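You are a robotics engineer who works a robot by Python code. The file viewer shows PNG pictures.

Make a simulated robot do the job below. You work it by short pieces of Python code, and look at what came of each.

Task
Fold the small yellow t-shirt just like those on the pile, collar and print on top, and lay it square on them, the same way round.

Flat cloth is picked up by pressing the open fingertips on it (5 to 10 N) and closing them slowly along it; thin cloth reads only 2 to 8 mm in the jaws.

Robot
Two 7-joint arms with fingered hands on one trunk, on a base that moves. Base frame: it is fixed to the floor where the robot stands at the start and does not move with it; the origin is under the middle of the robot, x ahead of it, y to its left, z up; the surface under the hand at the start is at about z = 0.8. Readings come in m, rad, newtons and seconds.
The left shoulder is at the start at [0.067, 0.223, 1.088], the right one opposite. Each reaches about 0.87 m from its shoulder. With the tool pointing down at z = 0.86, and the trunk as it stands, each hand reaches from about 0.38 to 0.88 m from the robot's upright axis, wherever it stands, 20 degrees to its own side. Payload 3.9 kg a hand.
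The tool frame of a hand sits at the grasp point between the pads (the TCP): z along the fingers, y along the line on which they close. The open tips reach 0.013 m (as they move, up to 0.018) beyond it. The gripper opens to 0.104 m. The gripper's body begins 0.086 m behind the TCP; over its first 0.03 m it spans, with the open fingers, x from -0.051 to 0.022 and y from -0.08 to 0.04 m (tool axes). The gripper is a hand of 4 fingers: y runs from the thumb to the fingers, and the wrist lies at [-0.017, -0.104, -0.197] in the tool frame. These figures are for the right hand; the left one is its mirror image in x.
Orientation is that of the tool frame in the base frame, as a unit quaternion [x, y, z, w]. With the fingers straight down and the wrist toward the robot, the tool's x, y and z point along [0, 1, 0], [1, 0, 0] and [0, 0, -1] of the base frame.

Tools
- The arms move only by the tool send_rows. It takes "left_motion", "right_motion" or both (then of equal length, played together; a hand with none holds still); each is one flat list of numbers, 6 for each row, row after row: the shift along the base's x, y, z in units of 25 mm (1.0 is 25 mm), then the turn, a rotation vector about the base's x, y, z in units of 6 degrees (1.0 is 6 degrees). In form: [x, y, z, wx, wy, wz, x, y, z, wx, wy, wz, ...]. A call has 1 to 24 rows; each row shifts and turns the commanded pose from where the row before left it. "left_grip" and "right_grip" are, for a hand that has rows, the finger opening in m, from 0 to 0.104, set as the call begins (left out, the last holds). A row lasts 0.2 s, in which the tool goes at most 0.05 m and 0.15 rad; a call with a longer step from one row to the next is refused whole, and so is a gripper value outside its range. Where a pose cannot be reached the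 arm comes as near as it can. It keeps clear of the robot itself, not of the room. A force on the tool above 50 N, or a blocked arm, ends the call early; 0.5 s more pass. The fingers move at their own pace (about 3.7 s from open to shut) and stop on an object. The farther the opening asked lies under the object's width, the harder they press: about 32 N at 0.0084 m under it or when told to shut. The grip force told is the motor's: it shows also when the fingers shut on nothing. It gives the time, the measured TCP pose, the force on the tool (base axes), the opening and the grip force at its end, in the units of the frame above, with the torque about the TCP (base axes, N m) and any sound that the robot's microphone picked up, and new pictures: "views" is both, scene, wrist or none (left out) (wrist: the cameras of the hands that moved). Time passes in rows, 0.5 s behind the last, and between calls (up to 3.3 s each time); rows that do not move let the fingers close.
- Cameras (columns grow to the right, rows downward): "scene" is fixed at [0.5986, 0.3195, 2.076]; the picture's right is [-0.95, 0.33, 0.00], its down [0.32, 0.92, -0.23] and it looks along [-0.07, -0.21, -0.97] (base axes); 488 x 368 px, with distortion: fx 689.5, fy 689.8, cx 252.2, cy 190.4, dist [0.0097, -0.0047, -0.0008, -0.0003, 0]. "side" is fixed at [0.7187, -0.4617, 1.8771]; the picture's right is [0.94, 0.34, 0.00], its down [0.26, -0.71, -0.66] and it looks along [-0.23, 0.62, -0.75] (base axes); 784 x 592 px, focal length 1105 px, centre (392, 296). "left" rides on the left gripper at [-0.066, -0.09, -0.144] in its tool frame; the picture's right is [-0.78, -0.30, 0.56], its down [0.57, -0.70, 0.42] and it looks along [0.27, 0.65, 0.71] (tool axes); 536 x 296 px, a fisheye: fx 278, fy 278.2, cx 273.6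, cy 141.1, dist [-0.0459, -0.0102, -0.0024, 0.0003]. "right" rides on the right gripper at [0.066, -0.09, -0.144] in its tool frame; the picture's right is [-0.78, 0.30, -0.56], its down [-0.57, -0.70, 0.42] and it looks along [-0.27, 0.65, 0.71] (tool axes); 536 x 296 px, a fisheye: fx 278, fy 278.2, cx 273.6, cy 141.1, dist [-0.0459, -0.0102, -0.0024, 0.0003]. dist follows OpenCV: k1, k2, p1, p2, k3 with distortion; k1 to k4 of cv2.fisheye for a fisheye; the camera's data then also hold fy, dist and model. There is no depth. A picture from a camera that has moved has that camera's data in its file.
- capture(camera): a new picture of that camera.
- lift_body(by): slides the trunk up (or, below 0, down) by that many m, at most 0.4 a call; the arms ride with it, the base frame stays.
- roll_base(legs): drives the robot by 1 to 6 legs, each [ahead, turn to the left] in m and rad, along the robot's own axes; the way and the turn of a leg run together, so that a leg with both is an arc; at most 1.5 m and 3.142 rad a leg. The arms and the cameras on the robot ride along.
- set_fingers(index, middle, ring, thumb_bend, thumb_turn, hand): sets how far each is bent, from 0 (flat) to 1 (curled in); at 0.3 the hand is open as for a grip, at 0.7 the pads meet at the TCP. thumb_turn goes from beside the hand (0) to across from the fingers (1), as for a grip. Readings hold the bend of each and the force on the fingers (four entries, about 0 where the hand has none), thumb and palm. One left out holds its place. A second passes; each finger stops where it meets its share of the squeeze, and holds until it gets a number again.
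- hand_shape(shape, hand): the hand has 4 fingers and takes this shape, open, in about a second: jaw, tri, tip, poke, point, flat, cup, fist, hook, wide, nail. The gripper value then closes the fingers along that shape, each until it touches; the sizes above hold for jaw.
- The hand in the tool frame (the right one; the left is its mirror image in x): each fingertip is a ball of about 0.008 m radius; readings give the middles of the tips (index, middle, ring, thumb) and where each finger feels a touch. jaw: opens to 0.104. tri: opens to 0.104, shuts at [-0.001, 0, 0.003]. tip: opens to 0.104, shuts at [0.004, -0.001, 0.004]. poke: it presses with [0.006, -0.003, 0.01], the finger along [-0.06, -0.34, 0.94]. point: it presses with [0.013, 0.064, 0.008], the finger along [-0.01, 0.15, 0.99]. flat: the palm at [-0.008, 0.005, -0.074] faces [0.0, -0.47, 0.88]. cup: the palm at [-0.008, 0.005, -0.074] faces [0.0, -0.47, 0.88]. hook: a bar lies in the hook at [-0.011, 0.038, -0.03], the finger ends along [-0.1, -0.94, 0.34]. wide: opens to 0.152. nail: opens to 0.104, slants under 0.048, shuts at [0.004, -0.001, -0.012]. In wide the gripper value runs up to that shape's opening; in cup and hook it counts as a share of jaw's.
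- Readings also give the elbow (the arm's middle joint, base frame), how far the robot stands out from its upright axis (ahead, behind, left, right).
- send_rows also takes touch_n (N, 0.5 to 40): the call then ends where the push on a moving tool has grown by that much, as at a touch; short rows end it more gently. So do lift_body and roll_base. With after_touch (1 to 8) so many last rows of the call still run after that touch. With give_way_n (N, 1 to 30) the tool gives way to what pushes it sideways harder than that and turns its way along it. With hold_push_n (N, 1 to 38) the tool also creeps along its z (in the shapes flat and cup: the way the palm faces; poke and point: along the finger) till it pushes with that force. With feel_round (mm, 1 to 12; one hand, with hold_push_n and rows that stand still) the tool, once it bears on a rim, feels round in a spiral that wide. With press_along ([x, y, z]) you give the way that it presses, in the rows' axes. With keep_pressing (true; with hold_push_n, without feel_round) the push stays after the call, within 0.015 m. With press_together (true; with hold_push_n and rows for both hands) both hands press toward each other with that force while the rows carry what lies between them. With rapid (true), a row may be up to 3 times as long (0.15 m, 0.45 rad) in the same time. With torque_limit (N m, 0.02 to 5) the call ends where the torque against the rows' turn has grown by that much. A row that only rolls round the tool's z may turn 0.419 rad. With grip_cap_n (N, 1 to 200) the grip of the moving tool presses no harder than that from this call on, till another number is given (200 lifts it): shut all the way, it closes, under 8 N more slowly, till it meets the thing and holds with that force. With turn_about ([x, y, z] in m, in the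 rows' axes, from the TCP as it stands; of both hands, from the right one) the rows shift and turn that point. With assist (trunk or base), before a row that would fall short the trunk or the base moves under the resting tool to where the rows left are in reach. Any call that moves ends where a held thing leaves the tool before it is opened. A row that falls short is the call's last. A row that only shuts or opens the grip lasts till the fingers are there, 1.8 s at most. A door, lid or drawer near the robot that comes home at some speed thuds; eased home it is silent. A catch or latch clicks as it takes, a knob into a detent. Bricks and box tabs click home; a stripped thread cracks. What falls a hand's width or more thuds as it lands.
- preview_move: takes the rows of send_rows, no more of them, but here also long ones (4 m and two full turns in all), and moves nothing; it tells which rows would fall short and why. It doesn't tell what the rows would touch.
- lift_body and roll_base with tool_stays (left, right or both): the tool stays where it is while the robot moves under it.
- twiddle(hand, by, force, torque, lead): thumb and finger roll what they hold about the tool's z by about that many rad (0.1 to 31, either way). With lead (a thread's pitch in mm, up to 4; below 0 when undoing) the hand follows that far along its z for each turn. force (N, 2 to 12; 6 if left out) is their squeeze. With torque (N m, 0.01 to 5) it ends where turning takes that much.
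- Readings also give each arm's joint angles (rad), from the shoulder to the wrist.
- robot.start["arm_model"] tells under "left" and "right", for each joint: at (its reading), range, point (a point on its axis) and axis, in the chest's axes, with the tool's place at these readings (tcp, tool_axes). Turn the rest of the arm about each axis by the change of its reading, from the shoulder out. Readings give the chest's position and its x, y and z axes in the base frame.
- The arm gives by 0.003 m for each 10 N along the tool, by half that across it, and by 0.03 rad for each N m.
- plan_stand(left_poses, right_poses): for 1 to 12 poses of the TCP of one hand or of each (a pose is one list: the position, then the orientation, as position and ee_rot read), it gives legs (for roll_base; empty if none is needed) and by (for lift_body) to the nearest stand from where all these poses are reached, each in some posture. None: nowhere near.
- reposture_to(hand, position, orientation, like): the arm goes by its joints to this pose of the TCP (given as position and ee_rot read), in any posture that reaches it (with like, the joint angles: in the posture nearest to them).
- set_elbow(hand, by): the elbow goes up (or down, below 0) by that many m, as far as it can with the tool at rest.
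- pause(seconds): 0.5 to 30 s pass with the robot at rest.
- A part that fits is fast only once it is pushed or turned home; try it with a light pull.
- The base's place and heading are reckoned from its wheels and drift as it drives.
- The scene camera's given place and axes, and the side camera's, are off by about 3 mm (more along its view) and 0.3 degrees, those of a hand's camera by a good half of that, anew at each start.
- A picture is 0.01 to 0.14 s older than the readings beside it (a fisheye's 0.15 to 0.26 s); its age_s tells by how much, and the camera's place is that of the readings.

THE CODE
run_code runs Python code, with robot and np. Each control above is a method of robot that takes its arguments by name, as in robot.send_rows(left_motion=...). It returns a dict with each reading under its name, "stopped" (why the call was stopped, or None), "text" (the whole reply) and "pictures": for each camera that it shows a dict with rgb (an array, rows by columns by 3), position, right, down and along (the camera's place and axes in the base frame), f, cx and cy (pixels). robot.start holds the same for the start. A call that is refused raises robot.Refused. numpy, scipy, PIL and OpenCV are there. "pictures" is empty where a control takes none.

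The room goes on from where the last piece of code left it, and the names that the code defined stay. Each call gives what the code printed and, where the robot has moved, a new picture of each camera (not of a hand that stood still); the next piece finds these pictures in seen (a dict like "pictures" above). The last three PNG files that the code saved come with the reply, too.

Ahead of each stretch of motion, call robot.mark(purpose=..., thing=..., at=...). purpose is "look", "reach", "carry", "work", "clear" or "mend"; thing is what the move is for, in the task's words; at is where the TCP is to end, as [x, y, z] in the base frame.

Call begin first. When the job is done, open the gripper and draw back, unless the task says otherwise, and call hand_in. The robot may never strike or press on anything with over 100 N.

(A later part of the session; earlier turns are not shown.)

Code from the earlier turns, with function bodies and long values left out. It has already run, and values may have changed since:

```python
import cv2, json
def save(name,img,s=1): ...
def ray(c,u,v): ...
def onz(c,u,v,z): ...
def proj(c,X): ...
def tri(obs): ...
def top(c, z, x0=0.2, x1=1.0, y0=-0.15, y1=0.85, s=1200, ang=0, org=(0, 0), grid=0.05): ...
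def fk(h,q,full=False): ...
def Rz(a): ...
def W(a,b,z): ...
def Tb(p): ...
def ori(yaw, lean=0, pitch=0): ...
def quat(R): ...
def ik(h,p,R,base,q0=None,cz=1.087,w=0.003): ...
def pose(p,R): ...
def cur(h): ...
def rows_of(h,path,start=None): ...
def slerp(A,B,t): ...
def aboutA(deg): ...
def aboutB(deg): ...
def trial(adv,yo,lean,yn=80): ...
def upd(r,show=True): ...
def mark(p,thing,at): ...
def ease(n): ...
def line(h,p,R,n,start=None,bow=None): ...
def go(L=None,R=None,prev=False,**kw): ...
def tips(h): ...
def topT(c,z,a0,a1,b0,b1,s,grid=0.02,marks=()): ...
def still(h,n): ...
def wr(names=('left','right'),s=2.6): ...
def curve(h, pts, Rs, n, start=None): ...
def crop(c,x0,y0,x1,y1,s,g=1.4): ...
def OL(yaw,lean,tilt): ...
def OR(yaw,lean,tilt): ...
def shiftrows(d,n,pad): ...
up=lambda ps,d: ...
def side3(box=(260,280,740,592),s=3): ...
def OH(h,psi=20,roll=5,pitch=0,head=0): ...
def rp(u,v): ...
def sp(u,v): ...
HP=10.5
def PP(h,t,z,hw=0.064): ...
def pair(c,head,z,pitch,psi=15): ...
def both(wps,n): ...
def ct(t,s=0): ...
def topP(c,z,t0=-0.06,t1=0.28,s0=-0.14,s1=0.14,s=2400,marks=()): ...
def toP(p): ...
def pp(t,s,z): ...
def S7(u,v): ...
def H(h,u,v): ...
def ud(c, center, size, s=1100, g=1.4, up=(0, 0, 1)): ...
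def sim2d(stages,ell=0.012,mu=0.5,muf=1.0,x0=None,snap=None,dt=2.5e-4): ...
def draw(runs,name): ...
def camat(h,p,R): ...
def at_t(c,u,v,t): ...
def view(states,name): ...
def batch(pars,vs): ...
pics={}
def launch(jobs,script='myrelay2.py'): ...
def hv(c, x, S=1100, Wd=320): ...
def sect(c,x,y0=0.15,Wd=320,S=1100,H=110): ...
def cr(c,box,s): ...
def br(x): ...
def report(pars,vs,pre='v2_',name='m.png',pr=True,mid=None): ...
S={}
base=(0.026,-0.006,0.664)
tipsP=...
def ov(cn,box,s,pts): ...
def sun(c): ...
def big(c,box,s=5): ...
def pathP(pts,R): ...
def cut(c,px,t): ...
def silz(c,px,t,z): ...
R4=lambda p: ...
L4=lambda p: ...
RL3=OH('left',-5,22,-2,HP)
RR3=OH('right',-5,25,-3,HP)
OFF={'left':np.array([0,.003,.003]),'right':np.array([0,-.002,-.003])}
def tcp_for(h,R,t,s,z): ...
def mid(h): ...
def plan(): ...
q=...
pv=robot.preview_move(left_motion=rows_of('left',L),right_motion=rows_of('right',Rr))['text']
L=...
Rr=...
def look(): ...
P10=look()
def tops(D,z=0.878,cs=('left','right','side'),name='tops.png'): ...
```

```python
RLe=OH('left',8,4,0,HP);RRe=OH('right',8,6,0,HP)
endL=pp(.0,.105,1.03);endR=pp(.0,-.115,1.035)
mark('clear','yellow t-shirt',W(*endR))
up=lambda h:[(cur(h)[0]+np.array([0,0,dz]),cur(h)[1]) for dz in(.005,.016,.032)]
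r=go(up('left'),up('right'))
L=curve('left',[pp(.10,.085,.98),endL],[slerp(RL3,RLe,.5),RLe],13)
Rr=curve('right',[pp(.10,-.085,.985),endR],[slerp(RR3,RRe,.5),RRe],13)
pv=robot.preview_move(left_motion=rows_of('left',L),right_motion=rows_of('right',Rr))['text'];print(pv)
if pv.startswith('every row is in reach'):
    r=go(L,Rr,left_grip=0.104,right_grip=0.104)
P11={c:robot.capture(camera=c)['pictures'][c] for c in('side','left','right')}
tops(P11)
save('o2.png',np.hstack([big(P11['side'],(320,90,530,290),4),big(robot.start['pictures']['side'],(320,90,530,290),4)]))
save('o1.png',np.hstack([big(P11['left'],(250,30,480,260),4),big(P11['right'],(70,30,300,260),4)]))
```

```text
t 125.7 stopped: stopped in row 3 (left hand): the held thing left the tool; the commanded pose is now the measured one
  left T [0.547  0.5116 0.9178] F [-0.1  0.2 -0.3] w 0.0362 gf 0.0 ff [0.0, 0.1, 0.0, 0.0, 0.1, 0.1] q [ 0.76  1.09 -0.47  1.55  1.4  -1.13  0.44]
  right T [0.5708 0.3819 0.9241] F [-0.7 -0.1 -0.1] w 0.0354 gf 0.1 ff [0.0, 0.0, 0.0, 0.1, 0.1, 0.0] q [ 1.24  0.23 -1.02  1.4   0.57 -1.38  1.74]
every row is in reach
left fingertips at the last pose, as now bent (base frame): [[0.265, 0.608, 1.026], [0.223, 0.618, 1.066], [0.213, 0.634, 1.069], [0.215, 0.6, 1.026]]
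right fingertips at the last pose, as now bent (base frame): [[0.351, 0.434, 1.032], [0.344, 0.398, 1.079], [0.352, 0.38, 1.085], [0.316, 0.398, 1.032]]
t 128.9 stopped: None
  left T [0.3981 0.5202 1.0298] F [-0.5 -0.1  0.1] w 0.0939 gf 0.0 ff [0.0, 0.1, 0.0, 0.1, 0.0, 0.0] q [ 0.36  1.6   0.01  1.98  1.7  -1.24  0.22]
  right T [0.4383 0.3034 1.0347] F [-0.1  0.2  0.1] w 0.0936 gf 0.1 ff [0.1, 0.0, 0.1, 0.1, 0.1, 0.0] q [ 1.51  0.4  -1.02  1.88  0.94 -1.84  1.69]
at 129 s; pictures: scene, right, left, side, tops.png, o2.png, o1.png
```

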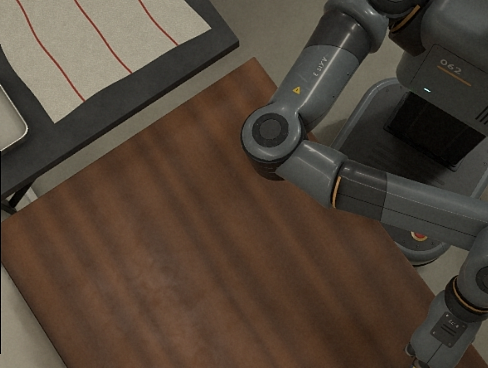

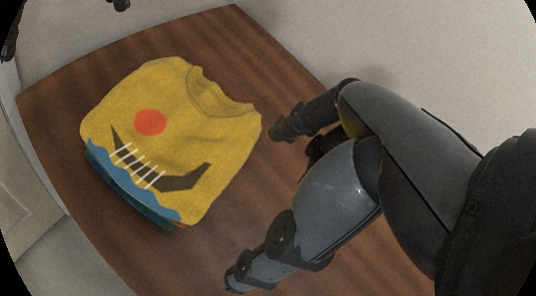

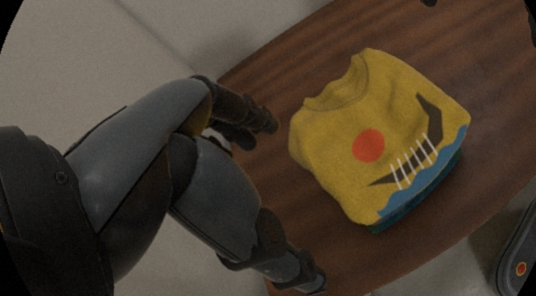

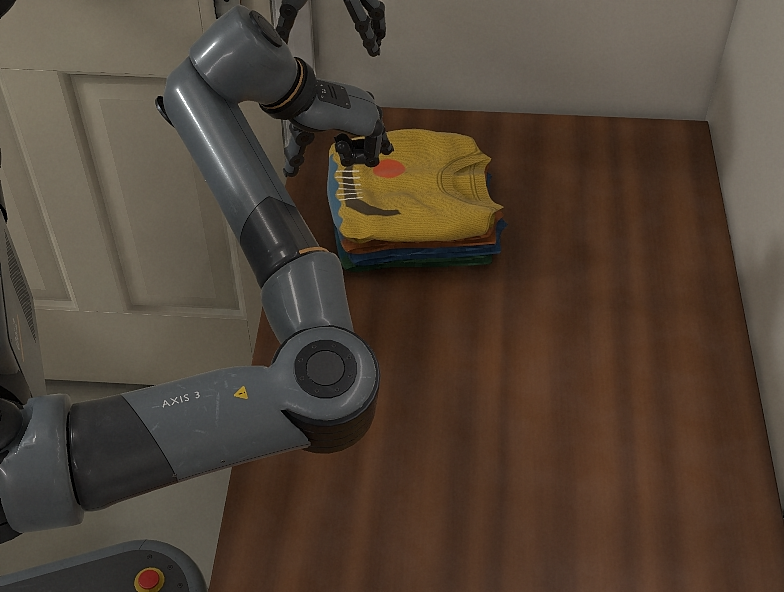

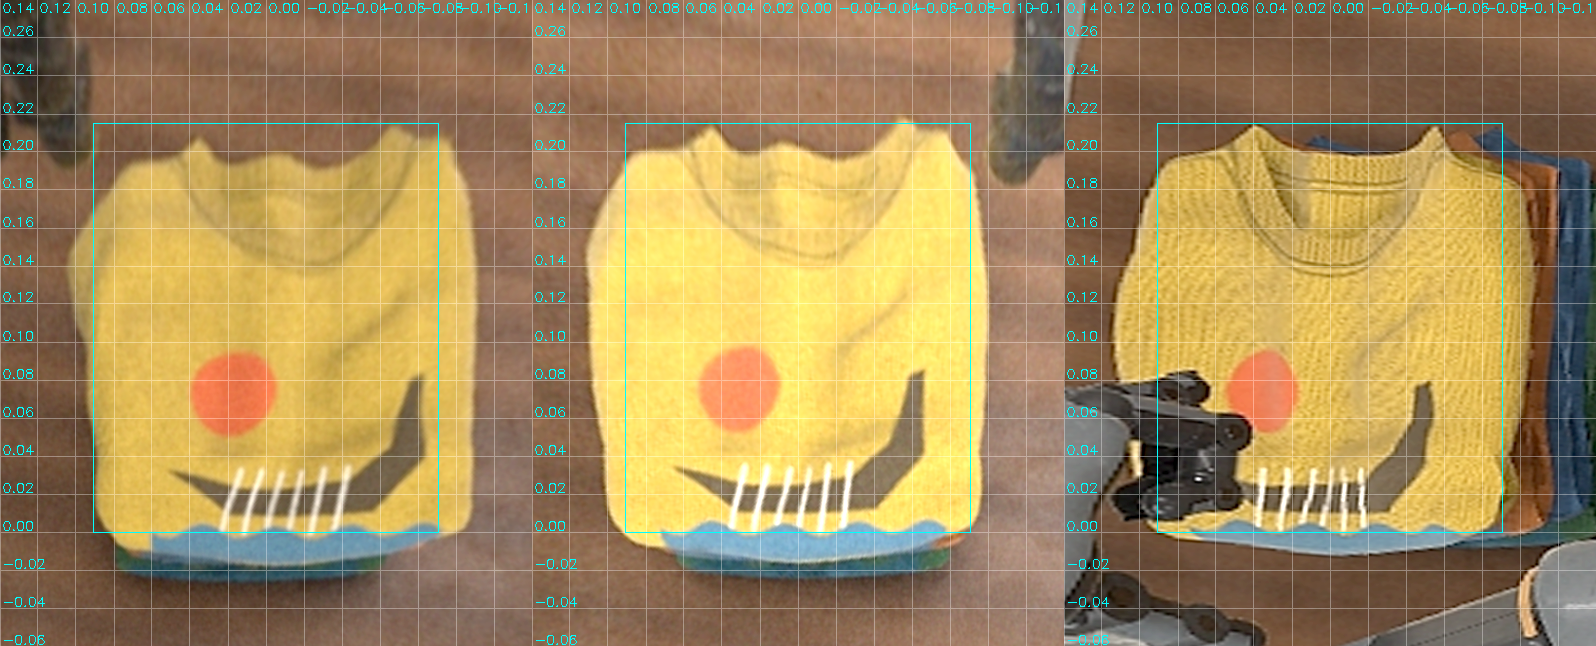

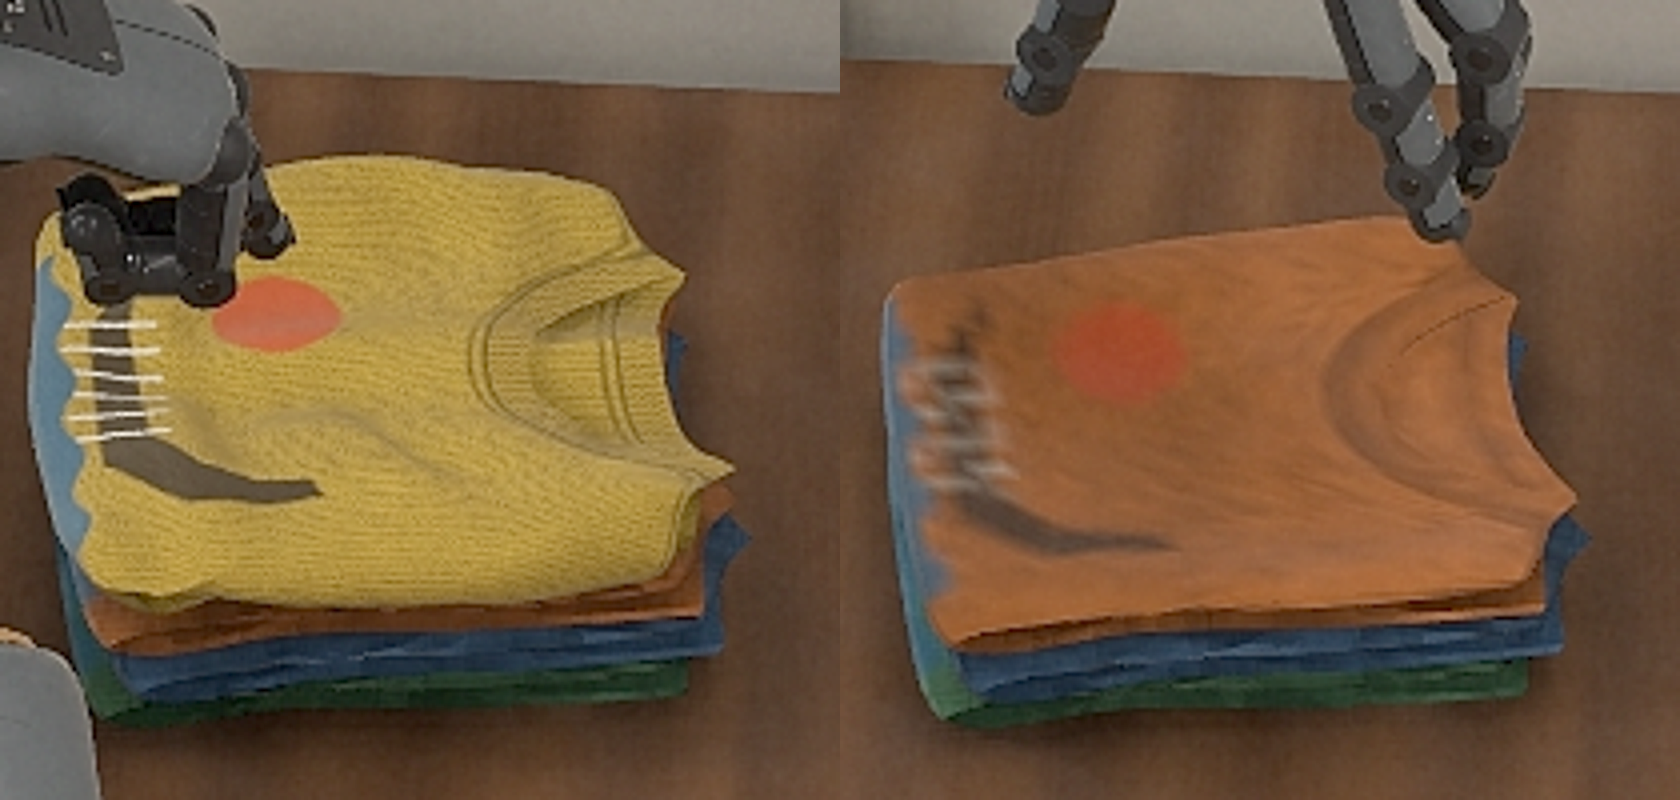

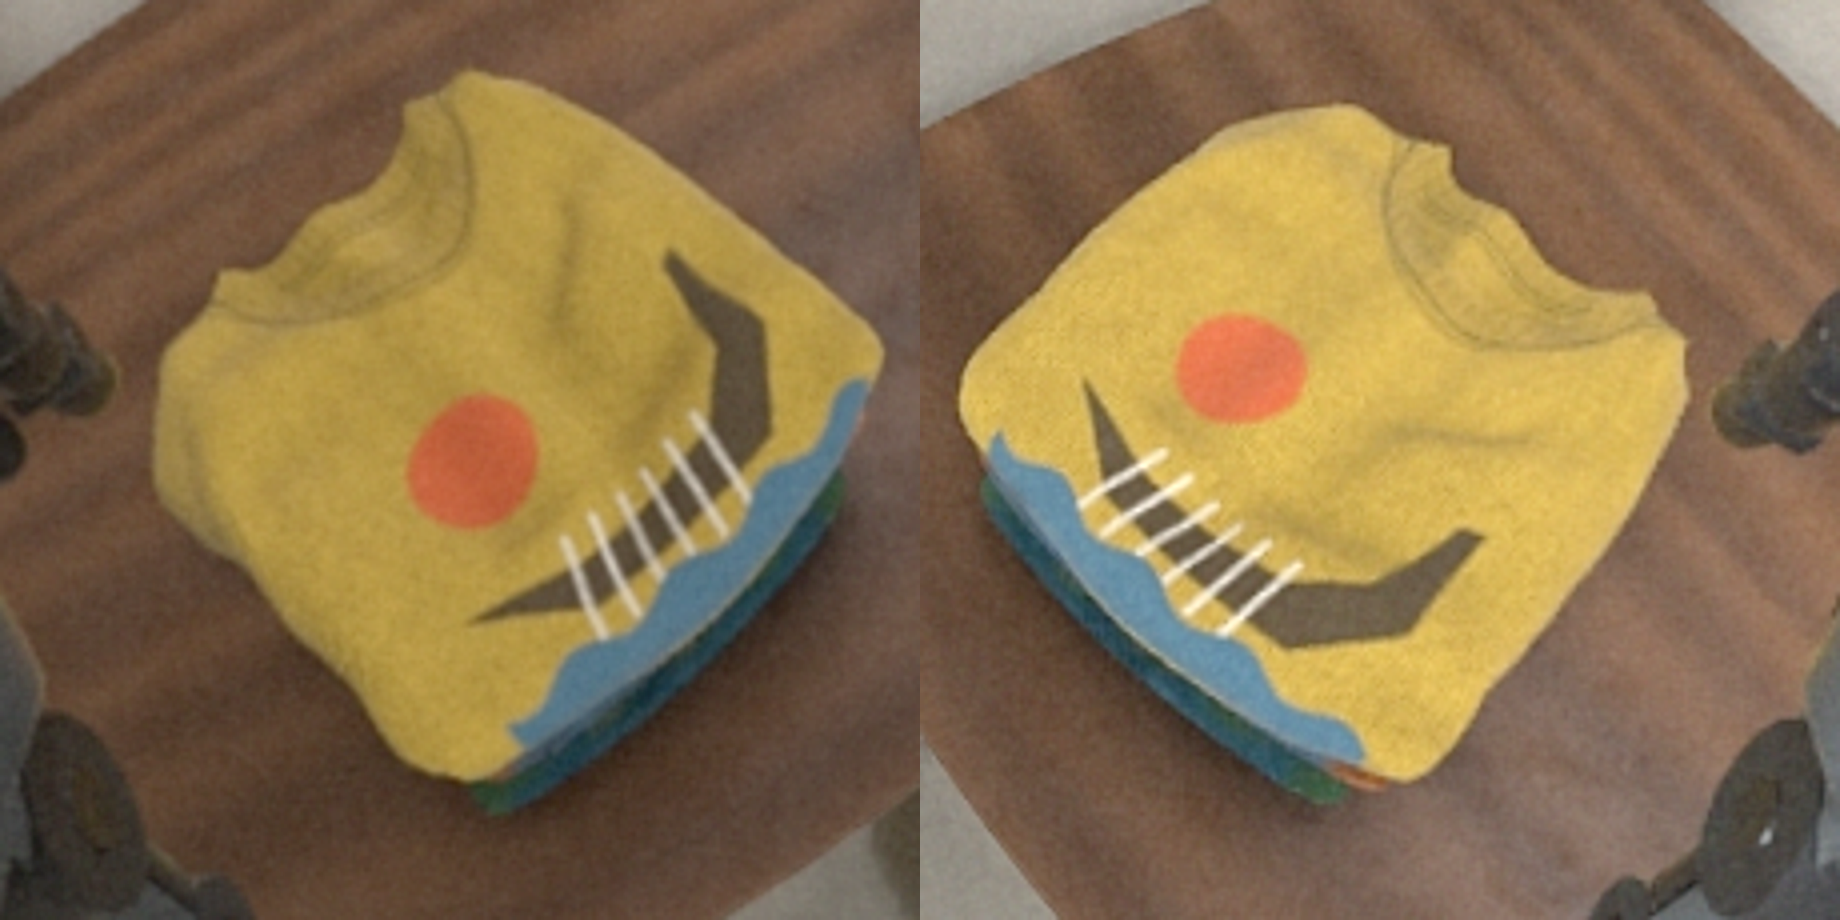

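Request:
hand_in()

```text
Handed in.
```

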